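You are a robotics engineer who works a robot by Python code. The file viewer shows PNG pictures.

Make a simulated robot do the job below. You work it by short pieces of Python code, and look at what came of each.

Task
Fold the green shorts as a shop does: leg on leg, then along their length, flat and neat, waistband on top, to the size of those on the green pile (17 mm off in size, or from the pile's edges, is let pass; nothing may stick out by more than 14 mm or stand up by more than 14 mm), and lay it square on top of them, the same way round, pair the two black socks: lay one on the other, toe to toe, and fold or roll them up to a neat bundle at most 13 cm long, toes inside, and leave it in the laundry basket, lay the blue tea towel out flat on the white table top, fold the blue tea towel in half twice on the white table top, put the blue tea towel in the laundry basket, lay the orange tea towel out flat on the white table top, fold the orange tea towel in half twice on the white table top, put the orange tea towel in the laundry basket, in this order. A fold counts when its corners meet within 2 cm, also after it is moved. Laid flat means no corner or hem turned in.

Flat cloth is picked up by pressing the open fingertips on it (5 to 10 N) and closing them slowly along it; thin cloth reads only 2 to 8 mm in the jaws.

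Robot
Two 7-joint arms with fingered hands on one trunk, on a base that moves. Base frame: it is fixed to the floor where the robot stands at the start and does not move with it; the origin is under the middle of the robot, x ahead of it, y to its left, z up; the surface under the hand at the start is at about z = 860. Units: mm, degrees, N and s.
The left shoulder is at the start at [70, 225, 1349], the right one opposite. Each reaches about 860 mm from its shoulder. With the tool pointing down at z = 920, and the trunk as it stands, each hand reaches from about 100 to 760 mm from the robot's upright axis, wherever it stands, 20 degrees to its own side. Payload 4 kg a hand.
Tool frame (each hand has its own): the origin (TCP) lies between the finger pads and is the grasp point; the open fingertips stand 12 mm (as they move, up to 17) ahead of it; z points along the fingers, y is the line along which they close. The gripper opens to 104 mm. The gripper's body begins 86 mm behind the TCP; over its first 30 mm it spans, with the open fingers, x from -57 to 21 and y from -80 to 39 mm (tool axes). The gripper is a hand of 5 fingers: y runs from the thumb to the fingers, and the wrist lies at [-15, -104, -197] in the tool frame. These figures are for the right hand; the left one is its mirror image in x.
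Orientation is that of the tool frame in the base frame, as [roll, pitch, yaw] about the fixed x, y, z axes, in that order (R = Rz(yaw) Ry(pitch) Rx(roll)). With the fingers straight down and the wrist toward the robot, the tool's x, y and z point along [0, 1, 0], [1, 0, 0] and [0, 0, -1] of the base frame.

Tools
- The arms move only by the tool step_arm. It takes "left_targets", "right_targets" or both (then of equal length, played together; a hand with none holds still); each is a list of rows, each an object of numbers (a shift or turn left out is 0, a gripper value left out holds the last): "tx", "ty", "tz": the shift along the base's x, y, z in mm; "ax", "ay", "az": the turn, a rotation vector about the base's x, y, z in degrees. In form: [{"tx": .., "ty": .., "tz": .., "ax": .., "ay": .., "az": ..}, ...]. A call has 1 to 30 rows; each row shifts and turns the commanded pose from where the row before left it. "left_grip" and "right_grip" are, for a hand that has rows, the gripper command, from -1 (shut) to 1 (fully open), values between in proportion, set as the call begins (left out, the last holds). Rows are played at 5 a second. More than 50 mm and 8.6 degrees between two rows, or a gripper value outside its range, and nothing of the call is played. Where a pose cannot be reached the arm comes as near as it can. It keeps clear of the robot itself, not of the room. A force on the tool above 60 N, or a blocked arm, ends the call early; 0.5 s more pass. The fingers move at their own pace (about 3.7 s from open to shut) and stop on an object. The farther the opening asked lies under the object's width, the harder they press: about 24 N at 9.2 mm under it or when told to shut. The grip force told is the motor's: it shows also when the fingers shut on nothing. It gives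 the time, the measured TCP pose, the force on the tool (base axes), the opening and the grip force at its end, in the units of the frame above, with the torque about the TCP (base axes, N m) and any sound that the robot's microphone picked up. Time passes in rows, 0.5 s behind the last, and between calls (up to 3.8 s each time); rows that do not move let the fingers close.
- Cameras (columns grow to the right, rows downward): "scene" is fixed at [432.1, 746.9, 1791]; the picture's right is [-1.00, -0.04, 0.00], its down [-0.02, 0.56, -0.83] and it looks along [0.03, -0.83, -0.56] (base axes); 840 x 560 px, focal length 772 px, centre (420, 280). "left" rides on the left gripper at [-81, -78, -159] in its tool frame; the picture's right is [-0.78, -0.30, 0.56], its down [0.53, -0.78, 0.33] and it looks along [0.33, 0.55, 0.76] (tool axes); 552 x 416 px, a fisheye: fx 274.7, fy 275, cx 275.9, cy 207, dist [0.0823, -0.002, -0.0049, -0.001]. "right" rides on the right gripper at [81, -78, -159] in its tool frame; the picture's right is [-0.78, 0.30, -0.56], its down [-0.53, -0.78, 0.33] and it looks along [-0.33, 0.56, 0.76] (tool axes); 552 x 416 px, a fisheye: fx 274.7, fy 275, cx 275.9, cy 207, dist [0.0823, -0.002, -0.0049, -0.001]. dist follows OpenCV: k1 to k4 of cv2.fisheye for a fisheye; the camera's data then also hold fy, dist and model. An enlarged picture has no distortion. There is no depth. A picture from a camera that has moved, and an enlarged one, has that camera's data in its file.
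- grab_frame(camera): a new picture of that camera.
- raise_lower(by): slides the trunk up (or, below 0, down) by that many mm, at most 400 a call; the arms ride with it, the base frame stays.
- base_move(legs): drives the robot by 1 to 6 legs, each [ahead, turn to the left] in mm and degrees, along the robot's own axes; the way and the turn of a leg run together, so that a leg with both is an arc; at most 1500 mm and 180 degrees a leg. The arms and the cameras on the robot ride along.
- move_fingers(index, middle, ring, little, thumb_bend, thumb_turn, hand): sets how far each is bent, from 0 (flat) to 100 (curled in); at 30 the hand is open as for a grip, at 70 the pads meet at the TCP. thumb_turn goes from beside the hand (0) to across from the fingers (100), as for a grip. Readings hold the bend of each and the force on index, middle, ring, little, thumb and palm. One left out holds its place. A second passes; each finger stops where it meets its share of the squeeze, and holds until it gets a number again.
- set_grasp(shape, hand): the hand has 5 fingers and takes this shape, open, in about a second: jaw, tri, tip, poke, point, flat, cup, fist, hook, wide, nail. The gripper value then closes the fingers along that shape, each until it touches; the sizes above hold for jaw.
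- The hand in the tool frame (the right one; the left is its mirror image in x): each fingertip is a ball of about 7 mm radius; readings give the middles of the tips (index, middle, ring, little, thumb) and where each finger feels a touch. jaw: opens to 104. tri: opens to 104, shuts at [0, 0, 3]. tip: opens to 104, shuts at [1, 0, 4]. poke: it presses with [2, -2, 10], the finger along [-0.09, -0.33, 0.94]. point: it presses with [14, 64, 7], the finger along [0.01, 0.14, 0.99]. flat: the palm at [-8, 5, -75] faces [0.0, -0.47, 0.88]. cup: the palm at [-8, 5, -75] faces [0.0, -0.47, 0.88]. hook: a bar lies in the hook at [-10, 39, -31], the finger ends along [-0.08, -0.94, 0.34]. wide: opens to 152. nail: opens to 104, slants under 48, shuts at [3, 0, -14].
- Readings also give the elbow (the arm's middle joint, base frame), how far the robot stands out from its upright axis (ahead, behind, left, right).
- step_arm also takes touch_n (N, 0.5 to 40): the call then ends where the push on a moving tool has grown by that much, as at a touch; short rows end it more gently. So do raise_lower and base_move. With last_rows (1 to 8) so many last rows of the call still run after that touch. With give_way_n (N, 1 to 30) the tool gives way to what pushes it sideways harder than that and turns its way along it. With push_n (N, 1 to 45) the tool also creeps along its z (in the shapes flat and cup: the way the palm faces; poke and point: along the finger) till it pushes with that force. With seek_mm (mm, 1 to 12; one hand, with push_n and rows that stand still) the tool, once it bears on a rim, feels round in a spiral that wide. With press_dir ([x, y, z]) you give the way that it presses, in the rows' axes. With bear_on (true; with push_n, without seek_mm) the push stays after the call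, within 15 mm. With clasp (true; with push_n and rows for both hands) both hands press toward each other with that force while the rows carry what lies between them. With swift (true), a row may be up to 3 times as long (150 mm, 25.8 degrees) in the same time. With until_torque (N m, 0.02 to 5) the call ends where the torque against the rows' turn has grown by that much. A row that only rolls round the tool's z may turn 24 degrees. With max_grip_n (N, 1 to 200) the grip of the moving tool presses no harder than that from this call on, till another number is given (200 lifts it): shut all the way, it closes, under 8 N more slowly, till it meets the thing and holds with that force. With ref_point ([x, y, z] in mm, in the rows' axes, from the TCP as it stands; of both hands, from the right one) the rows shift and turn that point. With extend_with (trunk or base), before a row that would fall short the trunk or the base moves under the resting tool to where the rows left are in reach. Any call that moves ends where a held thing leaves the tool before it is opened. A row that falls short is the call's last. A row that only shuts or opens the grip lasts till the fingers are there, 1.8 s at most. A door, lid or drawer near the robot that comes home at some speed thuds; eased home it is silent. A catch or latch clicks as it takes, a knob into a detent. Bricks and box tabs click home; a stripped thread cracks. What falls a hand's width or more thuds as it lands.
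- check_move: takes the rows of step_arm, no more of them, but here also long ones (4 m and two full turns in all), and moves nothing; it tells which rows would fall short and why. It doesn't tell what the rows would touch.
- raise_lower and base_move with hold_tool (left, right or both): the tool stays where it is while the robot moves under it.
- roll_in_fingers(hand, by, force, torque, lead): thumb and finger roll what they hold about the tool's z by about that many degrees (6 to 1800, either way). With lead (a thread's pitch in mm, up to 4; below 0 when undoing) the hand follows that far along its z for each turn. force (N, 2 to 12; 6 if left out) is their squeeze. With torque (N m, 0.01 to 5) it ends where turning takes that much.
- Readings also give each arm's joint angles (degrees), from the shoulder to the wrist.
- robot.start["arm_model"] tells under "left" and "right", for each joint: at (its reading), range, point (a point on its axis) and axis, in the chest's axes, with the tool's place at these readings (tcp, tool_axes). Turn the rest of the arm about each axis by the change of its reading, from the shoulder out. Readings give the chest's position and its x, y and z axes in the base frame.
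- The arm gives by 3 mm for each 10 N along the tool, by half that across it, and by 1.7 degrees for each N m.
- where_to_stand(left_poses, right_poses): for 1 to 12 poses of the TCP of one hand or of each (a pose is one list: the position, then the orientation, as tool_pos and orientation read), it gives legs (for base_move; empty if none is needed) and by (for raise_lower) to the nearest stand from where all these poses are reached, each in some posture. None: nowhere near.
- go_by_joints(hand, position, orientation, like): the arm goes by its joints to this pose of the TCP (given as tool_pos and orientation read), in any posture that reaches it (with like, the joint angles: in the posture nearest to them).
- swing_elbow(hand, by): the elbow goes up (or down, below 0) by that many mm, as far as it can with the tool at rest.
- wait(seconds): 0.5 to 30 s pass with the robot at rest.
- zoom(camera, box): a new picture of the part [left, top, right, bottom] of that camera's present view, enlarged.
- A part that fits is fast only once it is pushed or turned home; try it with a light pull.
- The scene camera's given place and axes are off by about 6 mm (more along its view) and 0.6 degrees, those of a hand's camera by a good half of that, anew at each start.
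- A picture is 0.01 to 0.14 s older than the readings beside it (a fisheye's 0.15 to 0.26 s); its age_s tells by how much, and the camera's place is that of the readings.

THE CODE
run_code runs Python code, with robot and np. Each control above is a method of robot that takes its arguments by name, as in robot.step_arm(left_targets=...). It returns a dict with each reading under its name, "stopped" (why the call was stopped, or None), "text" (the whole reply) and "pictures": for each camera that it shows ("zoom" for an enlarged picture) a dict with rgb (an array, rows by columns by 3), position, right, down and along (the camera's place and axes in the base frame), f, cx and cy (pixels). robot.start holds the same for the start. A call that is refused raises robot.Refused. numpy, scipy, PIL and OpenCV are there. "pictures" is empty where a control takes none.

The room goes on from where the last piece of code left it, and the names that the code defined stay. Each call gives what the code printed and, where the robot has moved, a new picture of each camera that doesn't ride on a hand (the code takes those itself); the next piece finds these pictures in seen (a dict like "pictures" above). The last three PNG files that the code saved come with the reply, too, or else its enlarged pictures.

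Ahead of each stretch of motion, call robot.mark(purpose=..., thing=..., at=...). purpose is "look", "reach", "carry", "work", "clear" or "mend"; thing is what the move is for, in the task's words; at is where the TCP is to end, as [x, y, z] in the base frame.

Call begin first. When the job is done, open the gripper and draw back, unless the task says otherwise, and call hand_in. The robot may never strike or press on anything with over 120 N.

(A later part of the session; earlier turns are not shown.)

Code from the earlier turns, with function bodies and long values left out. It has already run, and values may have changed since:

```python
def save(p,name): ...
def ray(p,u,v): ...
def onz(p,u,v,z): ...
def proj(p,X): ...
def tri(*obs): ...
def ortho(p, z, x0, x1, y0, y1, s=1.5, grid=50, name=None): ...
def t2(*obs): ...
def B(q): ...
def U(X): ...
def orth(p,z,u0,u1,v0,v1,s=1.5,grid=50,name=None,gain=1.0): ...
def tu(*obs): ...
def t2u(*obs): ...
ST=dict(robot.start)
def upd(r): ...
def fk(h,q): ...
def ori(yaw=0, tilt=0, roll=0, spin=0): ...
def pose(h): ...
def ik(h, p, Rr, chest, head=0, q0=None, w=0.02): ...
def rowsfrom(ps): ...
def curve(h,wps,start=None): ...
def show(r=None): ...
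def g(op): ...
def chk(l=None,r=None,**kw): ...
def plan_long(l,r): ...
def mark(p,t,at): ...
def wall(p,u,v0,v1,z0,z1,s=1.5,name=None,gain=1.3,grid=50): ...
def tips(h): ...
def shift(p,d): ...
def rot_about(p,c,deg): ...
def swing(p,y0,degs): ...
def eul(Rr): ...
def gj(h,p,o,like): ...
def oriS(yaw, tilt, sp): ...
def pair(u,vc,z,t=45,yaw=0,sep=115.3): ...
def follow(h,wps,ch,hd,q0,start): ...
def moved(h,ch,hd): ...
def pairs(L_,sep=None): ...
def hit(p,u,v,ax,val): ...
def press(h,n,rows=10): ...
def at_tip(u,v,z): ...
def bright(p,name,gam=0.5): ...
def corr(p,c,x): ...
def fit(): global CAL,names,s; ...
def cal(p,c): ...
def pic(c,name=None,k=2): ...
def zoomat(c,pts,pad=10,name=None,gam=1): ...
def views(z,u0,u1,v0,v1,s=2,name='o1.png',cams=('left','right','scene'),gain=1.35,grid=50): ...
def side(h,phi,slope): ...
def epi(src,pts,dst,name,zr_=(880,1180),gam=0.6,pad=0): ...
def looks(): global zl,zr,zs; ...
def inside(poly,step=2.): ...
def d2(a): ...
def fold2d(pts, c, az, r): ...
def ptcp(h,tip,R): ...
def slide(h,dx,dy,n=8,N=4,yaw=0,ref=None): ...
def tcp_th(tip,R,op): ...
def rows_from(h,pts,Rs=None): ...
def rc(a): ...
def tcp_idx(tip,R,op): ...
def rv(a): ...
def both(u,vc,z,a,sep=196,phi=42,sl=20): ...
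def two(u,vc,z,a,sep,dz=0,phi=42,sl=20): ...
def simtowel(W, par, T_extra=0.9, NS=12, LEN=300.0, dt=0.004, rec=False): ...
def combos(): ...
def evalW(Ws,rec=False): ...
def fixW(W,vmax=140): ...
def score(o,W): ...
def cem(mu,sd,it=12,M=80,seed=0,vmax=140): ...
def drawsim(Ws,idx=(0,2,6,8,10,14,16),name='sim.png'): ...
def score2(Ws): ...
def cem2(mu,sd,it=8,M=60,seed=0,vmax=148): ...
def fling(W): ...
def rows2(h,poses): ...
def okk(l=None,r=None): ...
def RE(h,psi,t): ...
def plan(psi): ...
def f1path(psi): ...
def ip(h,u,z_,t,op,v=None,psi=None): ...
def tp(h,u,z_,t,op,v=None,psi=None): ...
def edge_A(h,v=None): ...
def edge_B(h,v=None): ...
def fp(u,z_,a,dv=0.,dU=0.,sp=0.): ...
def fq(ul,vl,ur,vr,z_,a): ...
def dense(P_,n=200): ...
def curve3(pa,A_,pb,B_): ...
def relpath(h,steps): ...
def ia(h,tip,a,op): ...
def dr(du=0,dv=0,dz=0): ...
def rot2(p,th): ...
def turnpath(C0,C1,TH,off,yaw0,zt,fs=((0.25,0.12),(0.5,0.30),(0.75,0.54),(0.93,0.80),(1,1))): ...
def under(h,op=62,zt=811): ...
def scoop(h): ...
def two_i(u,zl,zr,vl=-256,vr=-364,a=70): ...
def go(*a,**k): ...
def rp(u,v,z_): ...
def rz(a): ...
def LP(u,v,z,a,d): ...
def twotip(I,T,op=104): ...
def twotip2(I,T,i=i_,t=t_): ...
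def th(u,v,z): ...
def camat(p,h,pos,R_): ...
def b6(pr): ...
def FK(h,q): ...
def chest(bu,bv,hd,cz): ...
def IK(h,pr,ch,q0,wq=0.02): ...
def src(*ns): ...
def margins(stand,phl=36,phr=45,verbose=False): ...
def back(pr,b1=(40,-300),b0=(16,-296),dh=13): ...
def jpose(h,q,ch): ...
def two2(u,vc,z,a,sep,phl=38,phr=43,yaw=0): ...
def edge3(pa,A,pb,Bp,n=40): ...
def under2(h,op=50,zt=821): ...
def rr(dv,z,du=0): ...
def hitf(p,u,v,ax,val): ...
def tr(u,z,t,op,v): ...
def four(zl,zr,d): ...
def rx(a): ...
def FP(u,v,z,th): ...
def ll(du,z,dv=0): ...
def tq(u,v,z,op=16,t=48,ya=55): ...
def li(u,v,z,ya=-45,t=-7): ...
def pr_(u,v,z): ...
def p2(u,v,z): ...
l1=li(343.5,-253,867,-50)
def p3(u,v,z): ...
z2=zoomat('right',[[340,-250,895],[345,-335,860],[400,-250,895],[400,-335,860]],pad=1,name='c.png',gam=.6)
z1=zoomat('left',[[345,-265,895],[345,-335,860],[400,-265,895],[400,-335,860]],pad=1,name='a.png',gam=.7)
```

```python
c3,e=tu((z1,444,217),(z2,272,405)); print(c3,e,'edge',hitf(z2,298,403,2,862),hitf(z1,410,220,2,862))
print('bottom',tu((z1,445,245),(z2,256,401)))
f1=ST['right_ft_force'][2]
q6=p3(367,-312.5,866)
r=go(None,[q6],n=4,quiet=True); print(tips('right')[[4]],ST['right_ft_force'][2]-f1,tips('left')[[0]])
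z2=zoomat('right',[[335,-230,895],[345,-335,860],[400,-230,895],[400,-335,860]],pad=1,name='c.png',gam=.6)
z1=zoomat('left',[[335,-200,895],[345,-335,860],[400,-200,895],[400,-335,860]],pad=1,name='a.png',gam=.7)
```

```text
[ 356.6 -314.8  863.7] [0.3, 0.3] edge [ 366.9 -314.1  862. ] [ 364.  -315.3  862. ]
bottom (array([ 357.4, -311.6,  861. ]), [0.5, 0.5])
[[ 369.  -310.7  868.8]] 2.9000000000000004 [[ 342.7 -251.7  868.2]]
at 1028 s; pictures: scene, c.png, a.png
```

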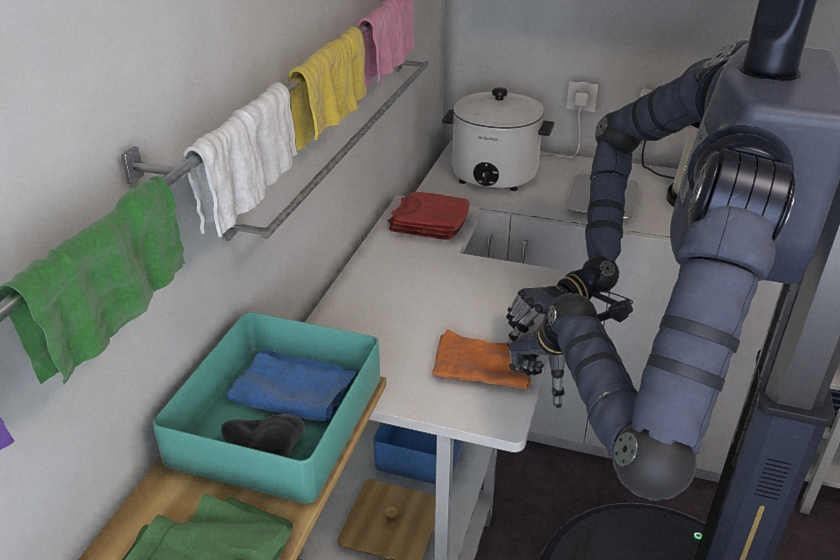

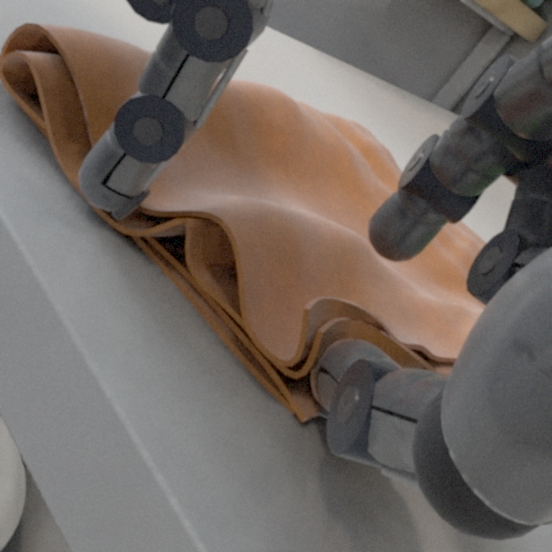

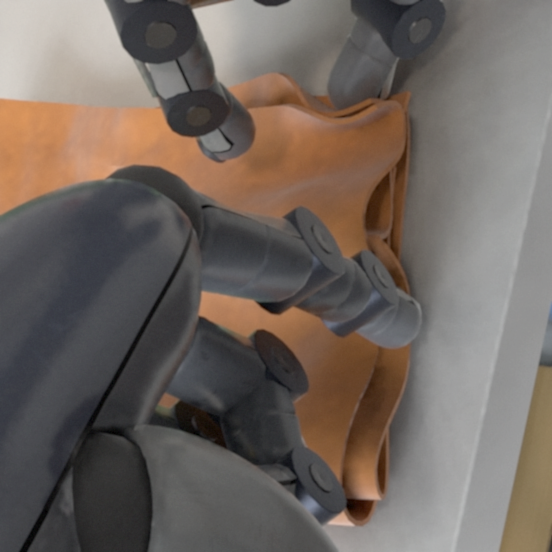

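```python
q7=p3(367,-312.5,864.3)
r=go(None,[q7],n=2,quiet=True,sr=q6); print(tips('right')[[4]],ST['right_ft_force'][2]-f1)
l2=li(342,-237,867.3,-50)
r=go([l2],None,n=7,quiet=True,sl=l1); print(tips('left')[[0]],U(ST['left_ft_force']).round(1),tips('right')[[4]])
z2=zoomat('right',[[330,-205,895],[345,-335,860],[400,-215,895],[400,-335,860]],pad=1,name='c.png',gam=.6)
z1=zoomat('left',[[330,-190,895],[345,-335,860],[400,-190,895],[400,-335,860]],pad=1,name='a.png',gam=.7)
```

```text
[[ 369.1 -310.4  869.4]] 7.6
[[ 342.2 -236.4  867.5]] [ 0.7 -2.1  1.3] [[ 368.4 -309.9  870.1]]
at 1031 s; pictures: scene, c.png, a.png
```

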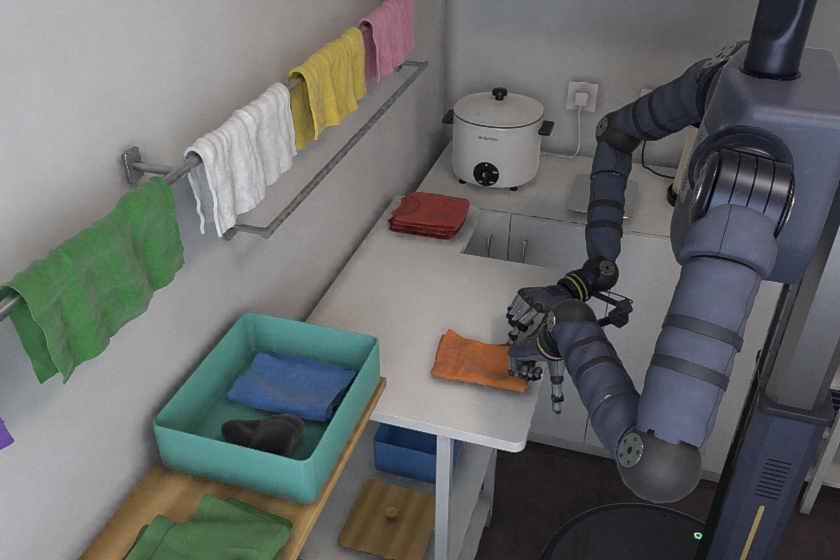

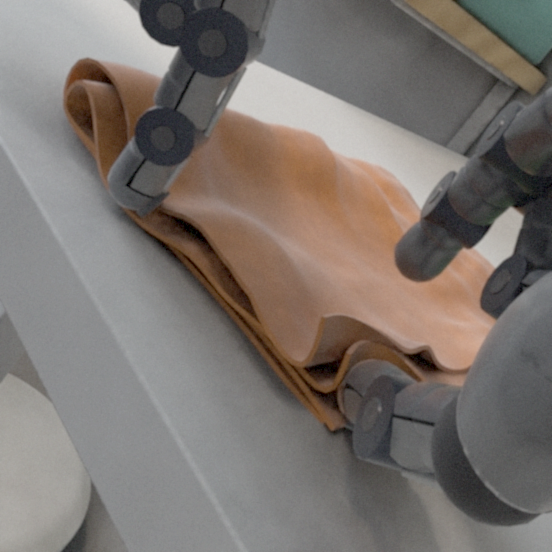

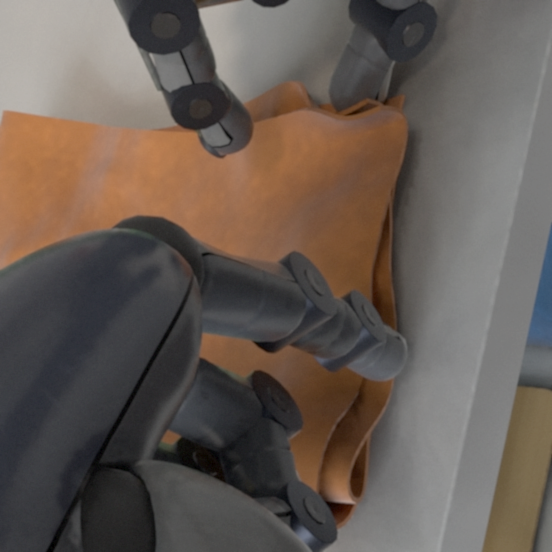

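```python
l3=li(343,-237,865.8,-50)
r=go([l3,l3],[p3(368,-311.5,871),p3(368,-312,875.5)],n=3,ease=False,quiet=True,sl=l2,sr=q7); print(tips('right')[[4]],U(ST['left_ft_force']).round(1))
r=go(None,[p3(370,-326,878),p3(371,-345,893)],v=9,quiet=True); print(tips('right')[[4]])
z2=zoomat('right',[[345,-275,895],[345,-335,860],[400,-275,895],[400,-335,860]],pad=1,name='c.png',gam=.6)
z1=zoomat('left',[[345,-275,895],[345,-335,860],[400,-275,895],[400,-335,860]],pad=1,name='a.png',gam=.7)
views(866,300,540,-350,-160,s=2.5,name='o1.png',cams=('left','right','scene',),grid=20)
```

```text
[[ 365.5 -313.9  870.4]] [-0.3 -1.9  4.8]
[[ 369.3 -346.   889.9]]
at 1034 s; pictures: scene, c.png, a.png, o1.png
```

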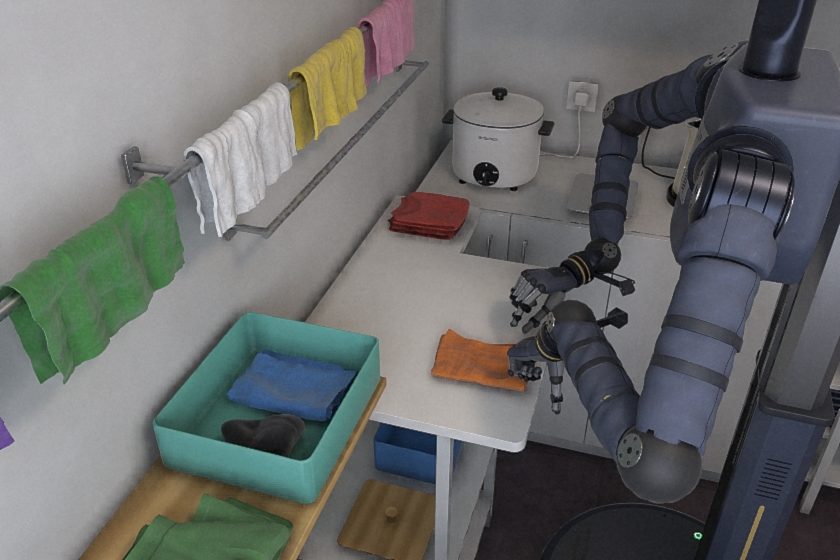

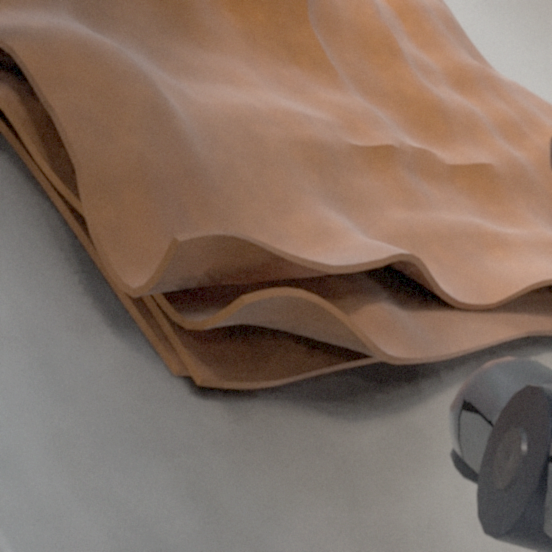

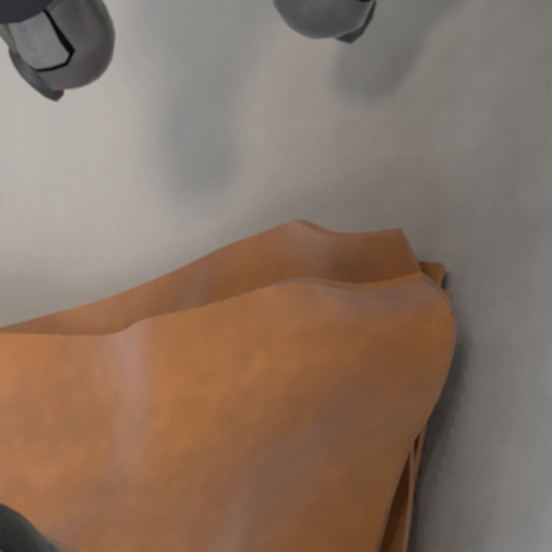

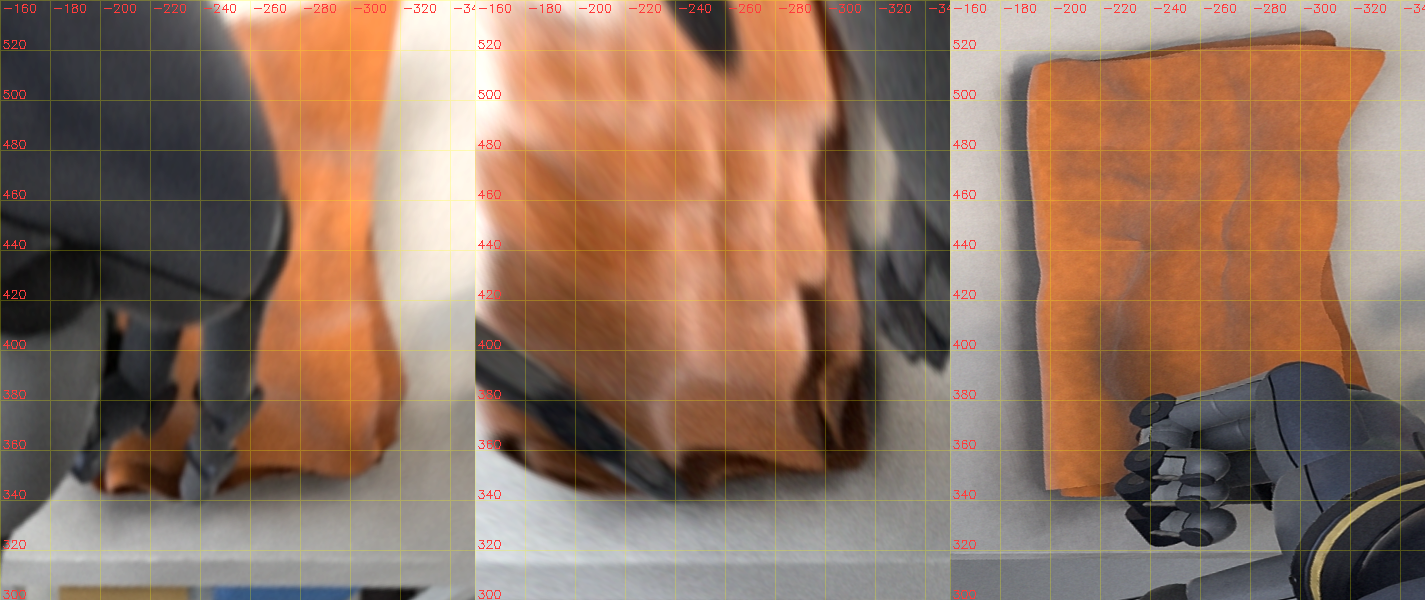

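```python
o=four(z1,z2,dict(top=((421,273),(177,237)),second=((401,229),(213,322)),third=((443,264),(197,383)),bottom=((446,285),(175,374))))
print('top bend',tu((z1,452,315),(z2,135,294)),'second crest',tu((z1,302,221),(z2,290,291)),'top crest',tu((z1,300,280),(z2,330,268)))
print('second bend',[hitf(z2,190,327,2,z).tolist() for z in (866,869)])
```

```text
top [ 348.3 -303.8  879. ] [1.3, 1.3]
second [ 355.5 -313.   873.8] [0.7, 0.7]
third [ 357.  -314.5  863.2] [1.1, 1.1]
bottom [ 356.2 -311.6  862. ] [0.9, 0.9]
{'to-se': 12.8, 'to-th': 21.0, 'to-bo': 20.3, 'se-th': 10.8, 'se-bo': 11.9, 'th-bo': 3.2}
top bend (array([ 349.4, -303.1,  868.2]), [1.2, 1.2]) second crest (array([ 368.3, -311.8,  879. ]), [1.8, 1.8]) top crest (array([ 374.6, -307.4,  876.9]), [3.4, 3.4])
second bend [[360.3, -306.6, 866.0], [356.2, -309.5, 869.0]]
at 1034 s; pictures: none, as the robot has not moved
```

```python
ir=np.array([0.5,34.,5.])
def ri(u,v,z,ya=58,t=-10):
    R_=ori(ya,t); return (np.array([u,v,z],float)-R_@ir,R_)
W=[(np.array([368,-332,925.]),ori(54,18)),ri(354,-290,897)]
S=[ri(354,-290,877),ri(356,-301,874),ri(357,-308,867)]
ok,t=okk(None,W+S); print(ok,t[:300] if not ok else '')
if ok:
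    mark('mend','orange tea towel',S[-1][0])
    r=go(None,W,rg=g(54),v=16,w=6.5); ir=np.array(ST['right_fingertips'][0]); print(ir,tips('right')[[0,4]])
    z2=zoomat('right',[[340,-255,895],[340,-335,860],[400,-255,895],[400,-335,860]],pad=1,name='c.png',gam=.6)
    z1=zoomat('left',[[340,-255,895],[340,-335,860],[400,-255,895],[400,-335,860]],pad=1,name='a.png',gam=.7)
```

```text
True 
left pos [ 314.  -193.3  877.9] y [ 0.64 -0.76 -0.11] z [-0.07  0.09 -0.99] F [-0.5 -1.6  5.2] open 91.8 grip 0.0 ff [0.1, 0.0, 0.0, 0.0, 0.0, 0.0] q [7, 48, -58, 127, 20, -58, 18] elb [ 136.  155. 1117.]
right pos [ 337.3 -318.7  907.9] y [ 0.52  0.84 -0.18] z [-0.09 -0.15 -0.98] F [-0.3  0.  -0.4] open 53.3 grip 0.0 ff [0.1, 0.0, 0.0, 0.0, 0.0, 0.0] q [81, 21, -129, 120, 28, -46, 70] elb [ 388. -636. 1286.]
t 1036.1 base [  17. -299.] -1.1 chest z 1349.0
[ 0.3 34.1  4.4] [[ 354.4 -290.8  897.5]
 [ 318.7 -348.9  911.9]]
at 1036 s; pictures: scene, c.png, a.png
```

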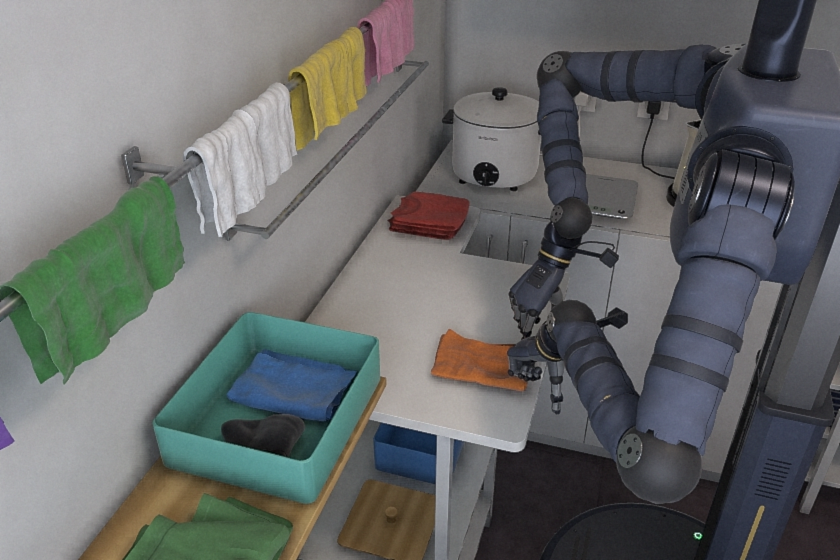

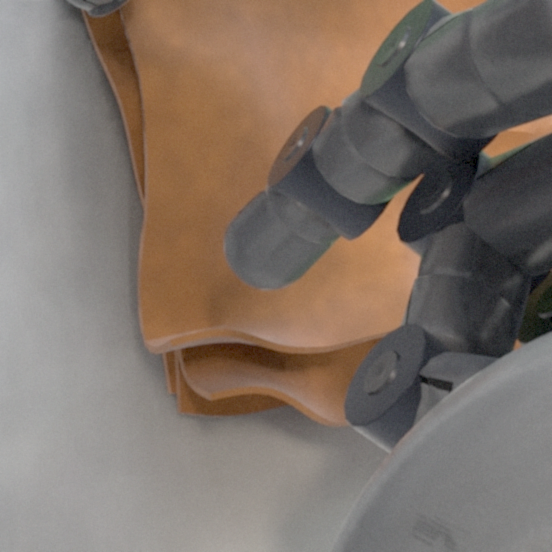

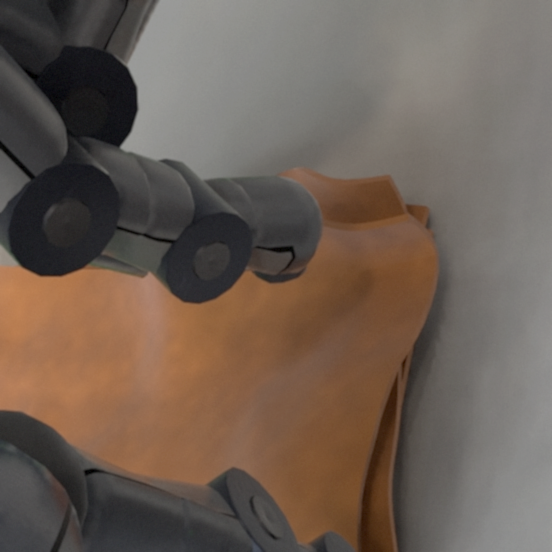

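```python
S=[ri(354,-291,880),ri(356,-299,877),ri(358.5,-306,872.5),ri(360,-308.5,867)]
f1=ST['right_ft_force'][2]
r=go(None,S,v=4.5,quiet=True); print(tips('right')[[0]],ST['right_ft_force'][2]-f1,ST['right_grasp_force'])
z2=zoomat('right',[[340,-275,885],[340,-335,860],[400,-275,885],[400,-335,860]],pad=1,name='d.png',gam=.6)
r=go(None,[ri(360,-308.5,876),ri(364,-308,897)],n=4,quiet=True,sr=S[-1])
z2=zoomat('right',[[340,-275,885],[340,-335,860],[400,-275,885],[400,-335,860]],pad=1,name='c.png',gam=.6)
z1=zoomat('left',[[340,-275,885],[340,-335,860],[400,-275,885],[400,-335,860]],pad=1,name='a.png',gam=.7)
```

```text
[[ 360.  -305.6  870. ]] 6.800000000000001 0.0
at 1040 s; pictures: scene, d.png, c.png, a.png
```

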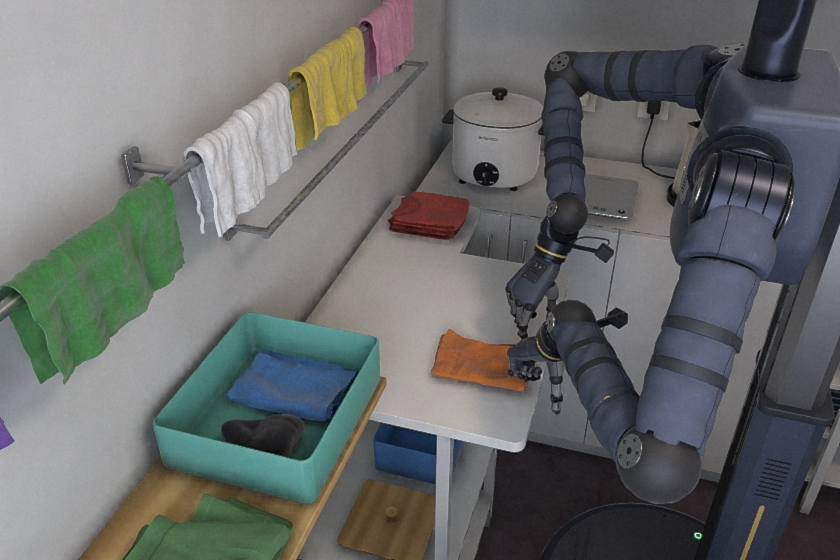

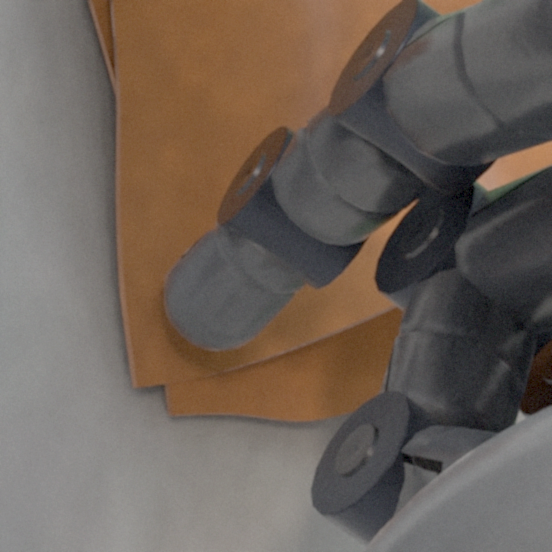

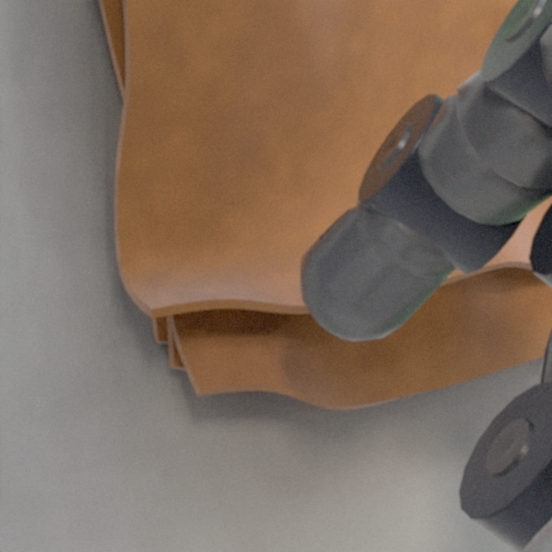

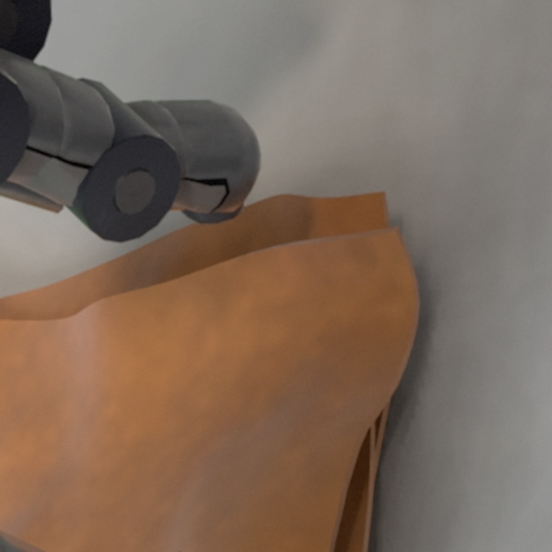

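```python
o={}
o['top'],e=tu((z1,398,229),(z2,155,312)); print(o['top'],e)
o['second'],e=tu((z1,385,192),(z2,199,395)); print(o['second'],e)
o['third']=hitf(z2,172,368,2,862.5); o['bottom']=hitf(z2,157,343,2,860.7); print(o)
ks=list(o); print({a[0:2]+'-'+b[0:2]:round(float(np.linalg.norm(o[a]-o[b])),1) for i,a in enumerate(ks) for b in ks[i+1:]})
print('top bend',tu((z1,418,300),(z2,122,275)))
```

```text
[ 349.8 -309.3  874.8] [0.8, 0.8]
[ 357.7 -318.8  869.3] [0.6, 0.6]
{'top': array([ 349.8, -309.3,  874.8]), 'second': array([ 357.7, -318.8,  869.3]), 'third': array([ 358.2, -314.5,  862.5]), 'bottom': array([ 357.2, -311.1,  860.7])}
{'to-se': 13.5, 'to-th': 15.8, 'to-bo': 16.0, 'se-th': 8.1, 'se-bo': 11.6, 'th-bo': 4.0}
top bend (array([ 349.9, -303.4,  866.1]), [0.6, 0.6])
at 1040 s; pictures: none, as the robot has not moved
```

```python
Wl=[li(342,-236,897,-50),(np.array([262,-215,925.]),ori(-36,28)),tp('left',236,850,56,52,v=-262),tp('left',246,828,65,52,v=-280)]
Wr=[ri(368,-305,905),ri(380,-292,912),ri(398,-272,908,52),ri(402,-268,902,50)]
ok,t=okk(Wl,Wr); print(ok,t[:300] if not ok else '')
if ok:
    mark('clear','orange tea towel',Wl[-1][0])
    r=go([li(342.5,-236.5,880,-50)],None,n=2,ease=False,quiet=True,sl=l3)
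    r=go(Wl,Wr,lg=g(52),v=26,w=7)
    print(tips('left')[[0,4]],tips('right')[[0,4]])
    views(868,300,550,-350,-160,s=2.5,name='o1.png',cams=('right','scene',),grid=20)
    z2=zoomat('right',[[340,-275,885],[340,-335,860],[400,-275,885],[400,-335,860]],pad=1,name='c.png',gam=.6)
    z5=zoomat('scene',[(330,-180,860),(540,-180,860),(540,-340,885),(330,-340,885)],pad=4,name='b.png',gam=0.7)
```

```text
True 
left pos [ 257.9 -285.3  859.4] y [ 0.38 -0.18  0.91] z [ 0.82 -0.38 -0.42] F [2.9 1.1 1. ] open 51.0 grip 0.1 ff [0.1, 0.1, 0.0, 0.0, 0.0, 0.0] q [-43, -8, -8, 81, -29, 62, 7] elb [-116. -124. 1096.]
right pos [ 381.5 -292.7  912. ] y [ 0.63  0.76 -0.17] z [-0.11 -0.14 -0.98] F [-0.8  0.5  1.6] open 53.9 grip 0.0 ff [0.1, 0.0, 0.0, 0.1, 0.1, 0.1] q [79, 19, -123, 113, 35, -49, 69] elb [ 391. -621. 1278.]
t 1043.7 base [  17. -299.] -1.1 chest z 1349.8
[[ 273.6 -292.2  887.6]
 [ 247.5 -280.1  826.8]] [[ 402.3 -267.3  901.7]
 [ 358.8 -320.   915.9]]
at 1044 s; pictures: scene, o1.png, c.png, b.png
```

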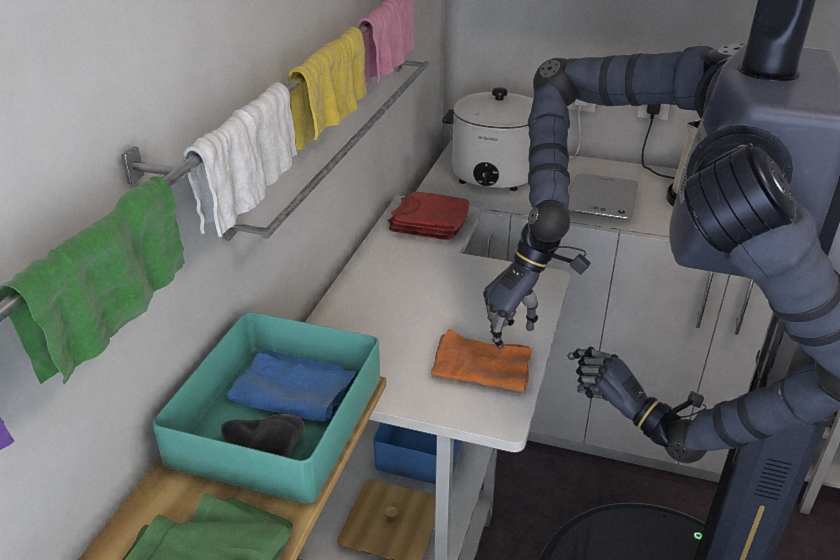

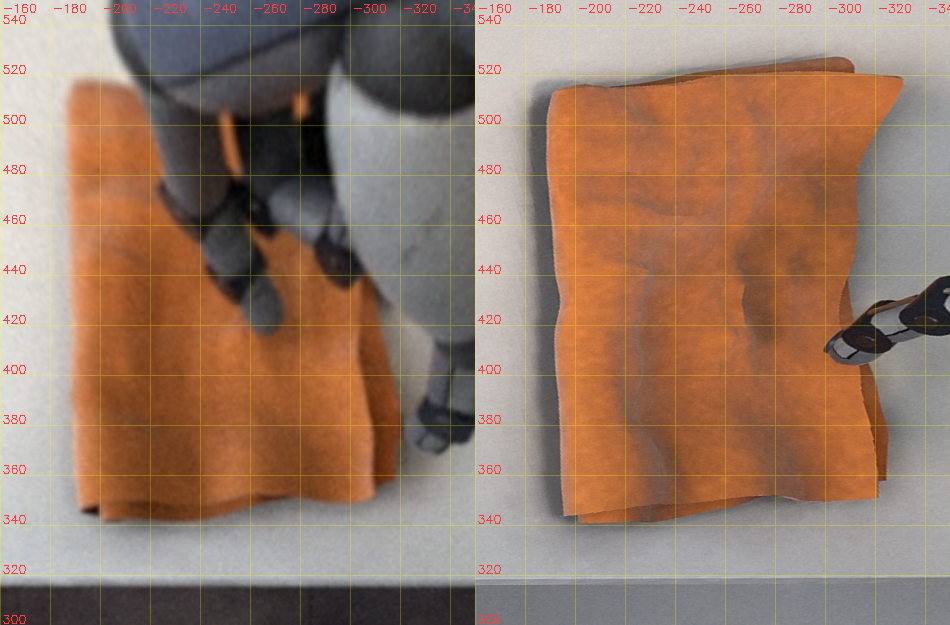

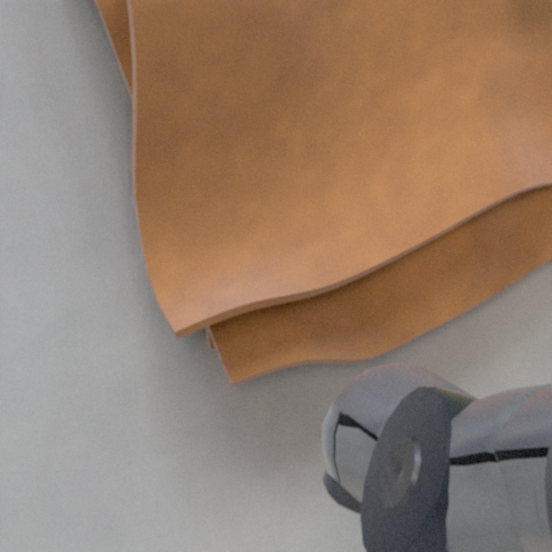

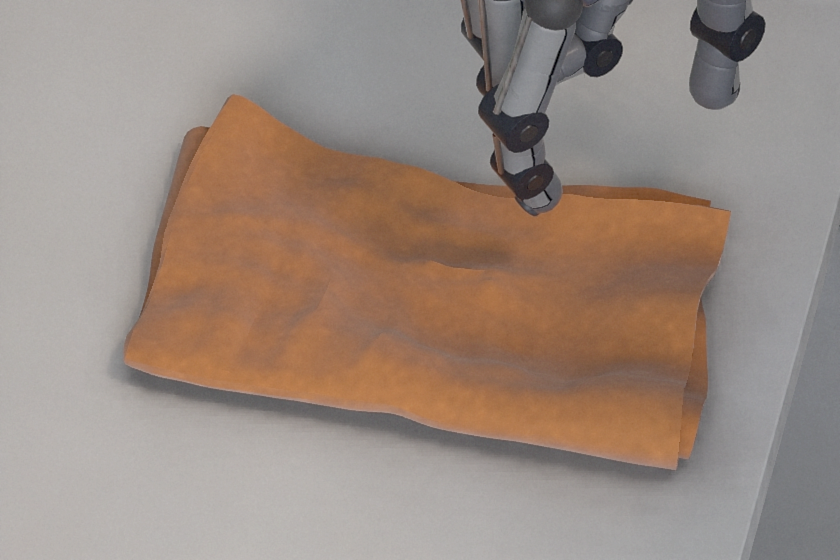

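```python
z1=zoomat('left',[[345,-280,885],[345,-335,858],[365,-280,858],[365,-335,885]],pad=3,name='a.png',gam=.6)
print('top',tu((z2,177,335),(z5,730,211)),'second',tu((z2,232,384),(z5,711,201)))
import linecache
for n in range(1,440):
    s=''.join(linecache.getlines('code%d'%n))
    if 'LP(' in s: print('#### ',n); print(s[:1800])
```

```text
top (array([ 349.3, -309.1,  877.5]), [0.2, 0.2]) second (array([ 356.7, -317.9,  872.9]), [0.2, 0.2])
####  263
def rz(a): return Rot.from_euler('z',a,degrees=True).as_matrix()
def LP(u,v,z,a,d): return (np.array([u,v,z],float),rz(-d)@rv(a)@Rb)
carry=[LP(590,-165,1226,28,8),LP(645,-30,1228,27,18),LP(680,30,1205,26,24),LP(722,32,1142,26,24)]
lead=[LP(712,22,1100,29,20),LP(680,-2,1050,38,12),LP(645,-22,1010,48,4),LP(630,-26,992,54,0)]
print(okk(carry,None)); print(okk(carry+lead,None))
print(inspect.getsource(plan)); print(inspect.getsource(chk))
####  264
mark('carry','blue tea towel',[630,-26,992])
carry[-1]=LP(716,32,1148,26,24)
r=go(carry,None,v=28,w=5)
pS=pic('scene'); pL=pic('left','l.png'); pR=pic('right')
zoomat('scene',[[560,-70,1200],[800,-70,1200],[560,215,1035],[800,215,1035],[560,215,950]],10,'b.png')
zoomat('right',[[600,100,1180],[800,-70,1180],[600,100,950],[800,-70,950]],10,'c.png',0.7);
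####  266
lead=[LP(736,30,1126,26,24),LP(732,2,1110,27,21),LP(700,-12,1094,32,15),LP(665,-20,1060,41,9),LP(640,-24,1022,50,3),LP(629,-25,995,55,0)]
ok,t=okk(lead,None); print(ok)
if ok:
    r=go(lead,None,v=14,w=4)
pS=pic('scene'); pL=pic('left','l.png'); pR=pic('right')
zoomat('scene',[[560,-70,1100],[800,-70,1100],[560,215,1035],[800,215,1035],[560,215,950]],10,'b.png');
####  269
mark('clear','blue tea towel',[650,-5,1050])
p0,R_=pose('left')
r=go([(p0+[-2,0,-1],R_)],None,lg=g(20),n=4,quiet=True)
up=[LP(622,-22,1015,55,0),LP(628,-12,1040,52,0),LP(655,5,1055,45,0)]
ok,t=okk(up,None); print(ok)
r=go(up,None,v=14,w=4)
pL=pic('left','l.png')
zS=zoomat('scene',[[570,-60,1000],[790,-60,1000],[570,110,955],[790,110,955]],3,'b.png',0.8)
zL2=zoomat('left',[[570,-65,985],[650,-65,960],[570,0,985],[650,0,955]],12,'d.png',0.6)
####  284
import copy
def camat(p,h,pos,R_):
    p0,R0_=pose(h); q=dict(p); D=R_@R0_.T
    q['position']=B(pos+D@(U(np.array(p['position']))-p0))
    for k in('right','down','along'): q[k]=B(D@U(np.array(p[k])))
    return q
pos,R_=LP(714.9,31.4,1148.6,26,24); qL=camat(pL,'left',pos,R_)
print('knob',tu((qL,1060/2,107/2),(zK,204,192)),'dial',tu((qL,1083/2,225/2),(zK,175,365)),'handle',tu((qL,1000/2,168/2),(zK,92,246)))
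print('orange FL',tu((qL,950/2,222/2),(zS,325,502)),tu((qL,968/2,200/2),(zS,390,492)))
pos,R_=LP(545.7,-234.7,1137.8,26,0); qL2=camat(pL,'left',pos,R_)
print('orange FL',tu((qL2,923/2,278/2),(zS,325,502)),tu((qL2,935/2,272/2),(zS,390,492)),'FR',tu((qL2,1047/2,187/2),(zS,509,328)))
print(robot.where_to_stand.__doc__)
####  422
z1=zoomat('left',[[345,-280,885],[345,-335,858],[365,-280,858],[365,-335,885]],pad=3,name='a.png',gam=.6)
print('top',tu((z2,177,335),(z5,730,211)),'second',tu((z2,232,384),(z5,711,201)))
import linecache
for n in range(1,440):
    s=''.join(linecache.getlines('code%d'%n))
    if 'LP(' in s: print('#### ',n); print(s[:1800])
at 1044 s; pictures: a.png
```

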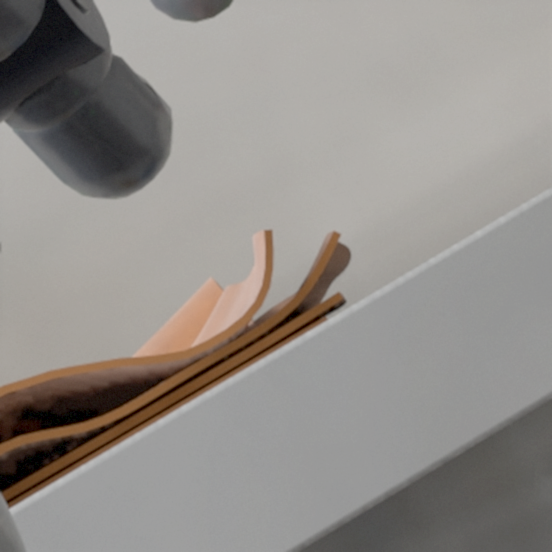

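```python
o=dict(top=hitf(z1,268,231,0,349.5),second=hitf(z1,336,233,0,357),third=hitf(z1,342,297,0,358),bottom=hitf(z1,326,317,0,357.2)); print(o)
ks=list(o); print({a[0:2]+'-'+b[0:2]:round(float(np.linalg.norm(o[a]-o[b])),1) for i,a in enumerate(ks) for b in ks[i+1:]})
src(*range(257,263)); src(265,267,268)
```

```text
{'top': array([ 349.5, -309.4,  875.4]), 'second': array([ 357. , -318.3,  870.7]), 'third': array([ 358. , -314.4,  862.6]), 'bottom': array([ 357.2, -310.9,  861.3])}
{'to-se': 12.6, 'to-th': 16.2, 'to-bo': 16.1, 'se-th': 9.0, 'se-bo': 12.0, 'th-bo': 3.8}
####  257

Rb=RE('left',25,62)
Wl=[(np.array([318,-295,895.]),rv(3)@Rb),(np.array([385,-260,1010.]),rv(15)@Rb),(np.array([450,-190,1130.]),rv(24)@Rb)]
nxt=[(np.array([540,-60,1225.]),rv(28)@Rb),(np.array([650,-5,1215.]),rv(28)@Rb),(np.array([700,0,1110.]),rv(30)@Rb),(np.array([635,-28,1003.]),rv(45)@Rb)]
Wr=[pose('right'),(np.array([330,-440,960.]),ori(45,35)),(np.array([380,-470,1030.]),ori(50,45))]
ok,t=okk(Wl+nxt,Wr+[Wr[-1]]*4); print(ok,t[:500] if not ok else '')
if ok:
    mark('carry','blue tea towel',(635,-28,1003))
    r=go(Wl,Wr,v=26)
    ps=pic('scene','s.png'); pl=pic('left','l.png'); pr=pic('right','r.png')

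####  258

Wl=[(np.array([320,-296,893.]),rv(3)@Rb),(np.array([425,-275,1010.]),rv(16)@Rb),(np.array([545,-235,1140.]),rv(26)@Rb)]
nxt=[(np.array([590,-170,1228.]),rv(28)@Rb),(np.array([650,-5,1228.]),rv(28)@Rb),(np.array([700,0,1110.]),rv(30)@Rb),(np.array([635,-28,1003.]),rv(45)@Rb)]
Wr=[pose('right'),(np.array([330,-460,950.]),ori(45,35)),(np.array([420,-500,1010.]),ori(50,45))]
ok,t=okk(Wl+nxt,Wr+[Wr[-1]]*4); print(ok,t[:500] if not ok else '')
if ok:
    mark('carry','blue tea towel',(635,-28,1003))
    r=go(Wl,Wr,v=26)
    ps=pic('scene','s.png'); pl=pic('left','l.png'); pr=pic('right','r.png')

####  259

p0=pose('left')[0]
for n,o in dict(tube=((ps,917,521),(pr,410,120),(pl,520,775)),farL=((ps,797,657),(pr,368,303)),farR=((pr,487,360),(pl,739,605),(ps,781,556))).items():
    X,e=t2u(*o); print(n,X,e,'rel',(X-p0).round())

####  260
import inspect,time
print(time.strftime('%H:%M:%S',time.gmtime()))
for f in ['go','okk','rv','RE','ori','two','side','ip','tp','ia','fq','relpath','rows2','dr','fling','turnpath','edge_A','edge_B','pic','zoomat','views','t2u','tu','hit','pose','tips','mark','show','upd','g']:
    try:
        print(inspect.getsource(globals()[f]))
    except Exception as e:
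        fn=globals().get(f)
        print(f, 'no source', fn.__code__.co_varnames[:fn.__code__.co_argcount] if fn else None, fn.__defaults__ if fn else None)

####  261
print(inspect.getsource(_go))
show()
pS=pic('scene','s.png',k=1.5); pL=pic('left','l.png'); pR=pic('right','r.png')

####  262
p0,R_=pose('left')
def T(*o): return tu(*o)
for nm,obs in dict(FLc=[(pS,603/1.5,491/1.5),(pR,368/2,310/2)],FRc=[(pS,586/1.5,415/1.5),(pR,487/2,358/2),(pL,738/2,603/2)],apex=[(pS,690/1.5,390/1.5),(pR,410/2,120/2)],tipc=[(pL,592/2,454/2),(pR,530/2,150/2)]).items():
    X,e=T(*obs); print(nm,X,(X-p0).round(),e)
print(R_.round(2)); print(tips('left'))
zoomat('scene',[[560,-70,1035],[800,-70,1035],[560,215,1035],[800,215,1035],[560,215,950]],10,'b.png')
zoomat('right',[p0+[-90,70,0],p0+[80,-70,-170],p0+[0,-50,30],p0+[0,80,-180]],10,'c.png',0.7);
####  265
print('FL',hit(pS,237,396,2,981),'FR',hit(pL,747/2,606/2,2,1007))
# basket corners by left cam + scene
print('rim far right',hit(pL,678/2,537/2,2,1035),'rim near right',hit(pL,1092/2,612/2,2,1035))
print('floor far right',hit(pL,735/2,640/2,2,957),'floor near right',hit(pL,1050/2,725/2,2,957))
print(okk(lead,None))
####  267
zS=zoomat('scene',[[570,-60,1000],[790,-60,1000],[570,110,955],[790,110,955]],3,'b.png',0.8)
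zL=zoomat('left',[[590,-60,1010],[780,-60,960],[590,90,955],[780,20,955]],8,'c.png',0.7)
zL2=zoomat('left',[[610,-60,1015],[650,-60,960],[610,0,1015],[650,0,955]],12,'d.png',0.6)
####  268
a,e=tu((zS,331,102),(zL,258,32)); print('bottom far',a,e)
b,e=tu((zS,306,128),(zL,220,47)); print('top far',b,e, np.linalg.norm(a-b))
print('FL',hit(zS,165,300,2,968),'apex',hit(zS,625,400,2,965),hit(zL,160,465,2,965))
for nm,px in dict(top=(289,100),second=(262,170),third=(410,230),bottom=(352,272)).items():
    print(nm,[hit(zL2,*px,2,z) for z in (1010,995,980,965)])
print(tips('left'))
at 1044 s; pictures: none, as the robot has not moved
```

```python
mark('reach','orange tea towel',ri(350,-268,867,50)[0])
f1=ST['right_ft_force'][2]
s0=ri(402,-268,867.5,50); s1=ri(350,-268,867.5,50)
r=go(None,[s0],v=10,quiet=True); print(tips('right')[[0]],ST['right_ft_force'][2]-f1)
if ST['right_ft_force'][2]-f1>2:
    r=go(None,[s1],n=8,quiet=True,sr=s0); print(tips('right')[[0,4]],U(ST['right_ft_force']).round(1))
z1=zoomat('left',[[295,-270,885],[295,-335,840],[310,-270,840],[310,-335,885]],pad=3,name='a.png',gam=.6)
z2=zoomat('right',[[285,-275,880],[285,-335,850],[345,-275,880],[345,-335,860]],pad=1,name='c.png',gam=.6)
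views(866,270,500,-350,-160,s=2.5,name='o1.png',cams=('right','scene',),grid=20)
```

```text
[[ 402.7 -269.   870.4]] 2.4
[[ 352.2 -268.7  870.1]
 [ 308.4 -320.1  882.8]] [0.7 1.  3.6]
at 1047 s; pictures: scene, a.png, c.png, o1.png
```

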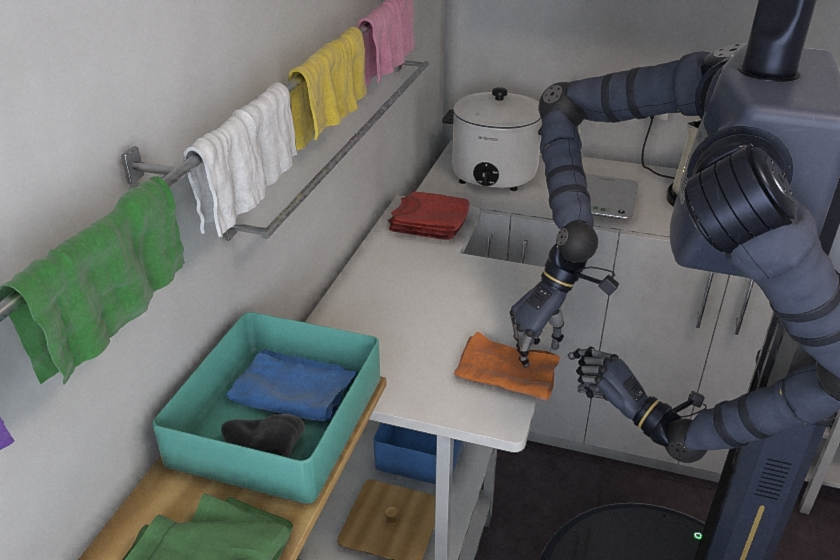

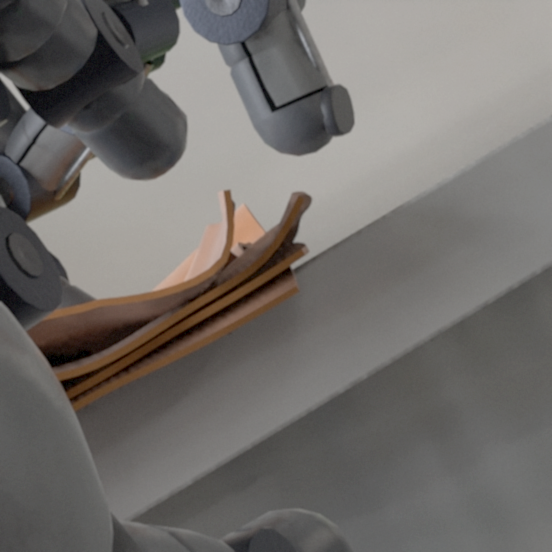

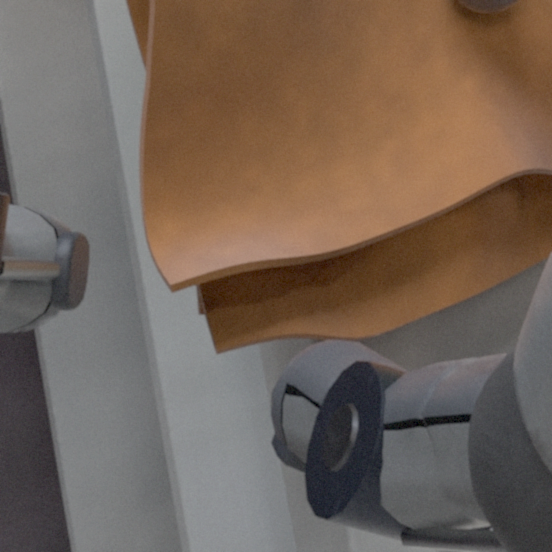

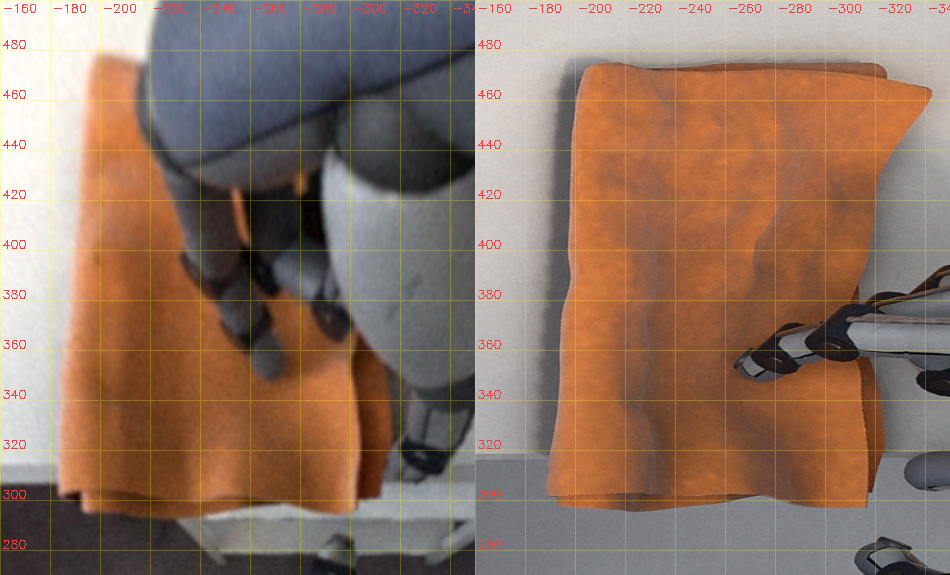

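```python
print('top',tu((z1,226,192),(z2,172,290)),'second',tu((z1,300,194),(z2,218,352)),'third',tu((z1,304,250),(z2,199,312)))
s2=ri(344.5,-268,867.5,50)
r=go(None,[s2],n=3,quiet=True,sr=s1); print(tips('right')[[0]])
Wr=[ri(346,-268.5,878,50),ri(352,-290,915,50),(np.array([375,-400,975.]),ori(45,14)),(np.array([410,-480,990.]),ori(42,32))]
ok,t=okk(None,Wr); print(ok,t[:300] if not ok else '')
mark('clear','orange tea towel',Wr[-1][0])
r=go(None,Wr[:1],n=2,ease=False,quiet=True,sr=s2)
r=go(None,Wr[1:],v=30,w=7)
z1=zoomat('left',[[295,-270,885],[295,-335,840],[310,-270,840],[310,-335,885]],pad=3,name='a.png',gam=.6)
z2=zoomat('right',[[285,-275,880],[285,-335,850],[345,-275,880],[345,-335,860]],pad=1,name='c.png',gam=.6)
views(866,270,500,-350,-160,s=2.5,name='o1.png',cams=('right','scene',),grid=20)
```

```text
top (array([ 293.9, -301.9,  875.1]), [0.5, 0.5]) second (array([ 300.3, -312.2,  869.3]), [0.2, 0.2]) third (array([ 301.4, -308.1,  861.3]), [0.0, 0.0])
[[ 345.9 -268.3  869.9]]
True 
left pos [ 257.7 -285.6  859.3] y [ 0.38 -0.18  0.91] z [ 0.82 -0.38 -0.42] F [3.1 0.9 0.9] open 51.0 grip 0.1 ff [0.0, 0.1, 0.0, 0.0, 0.0, 0.0] q [-43, -8, -8, 82, -29, 62, 7] elb [-117. -123. 1096.]
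right pos [ 410.  -480.8  990.4] y [0.63 0.57 0.53] z [ 0.39  0.36 -0.85] F [0.9 1.7 2.6] open 53.8 grip 0.0 ff [0.0, 0.1, 0.0, 0.0, 0.0, 0.1] q [47, 76, -99, 126, -68, -21, 124] elb [ 147. -842. 1278.]
t 1051.2 base [  17. -299.] -1.1 chest z 1348.7
at 1051 s; pictures: scene, a.png, c.png, o1.png
```

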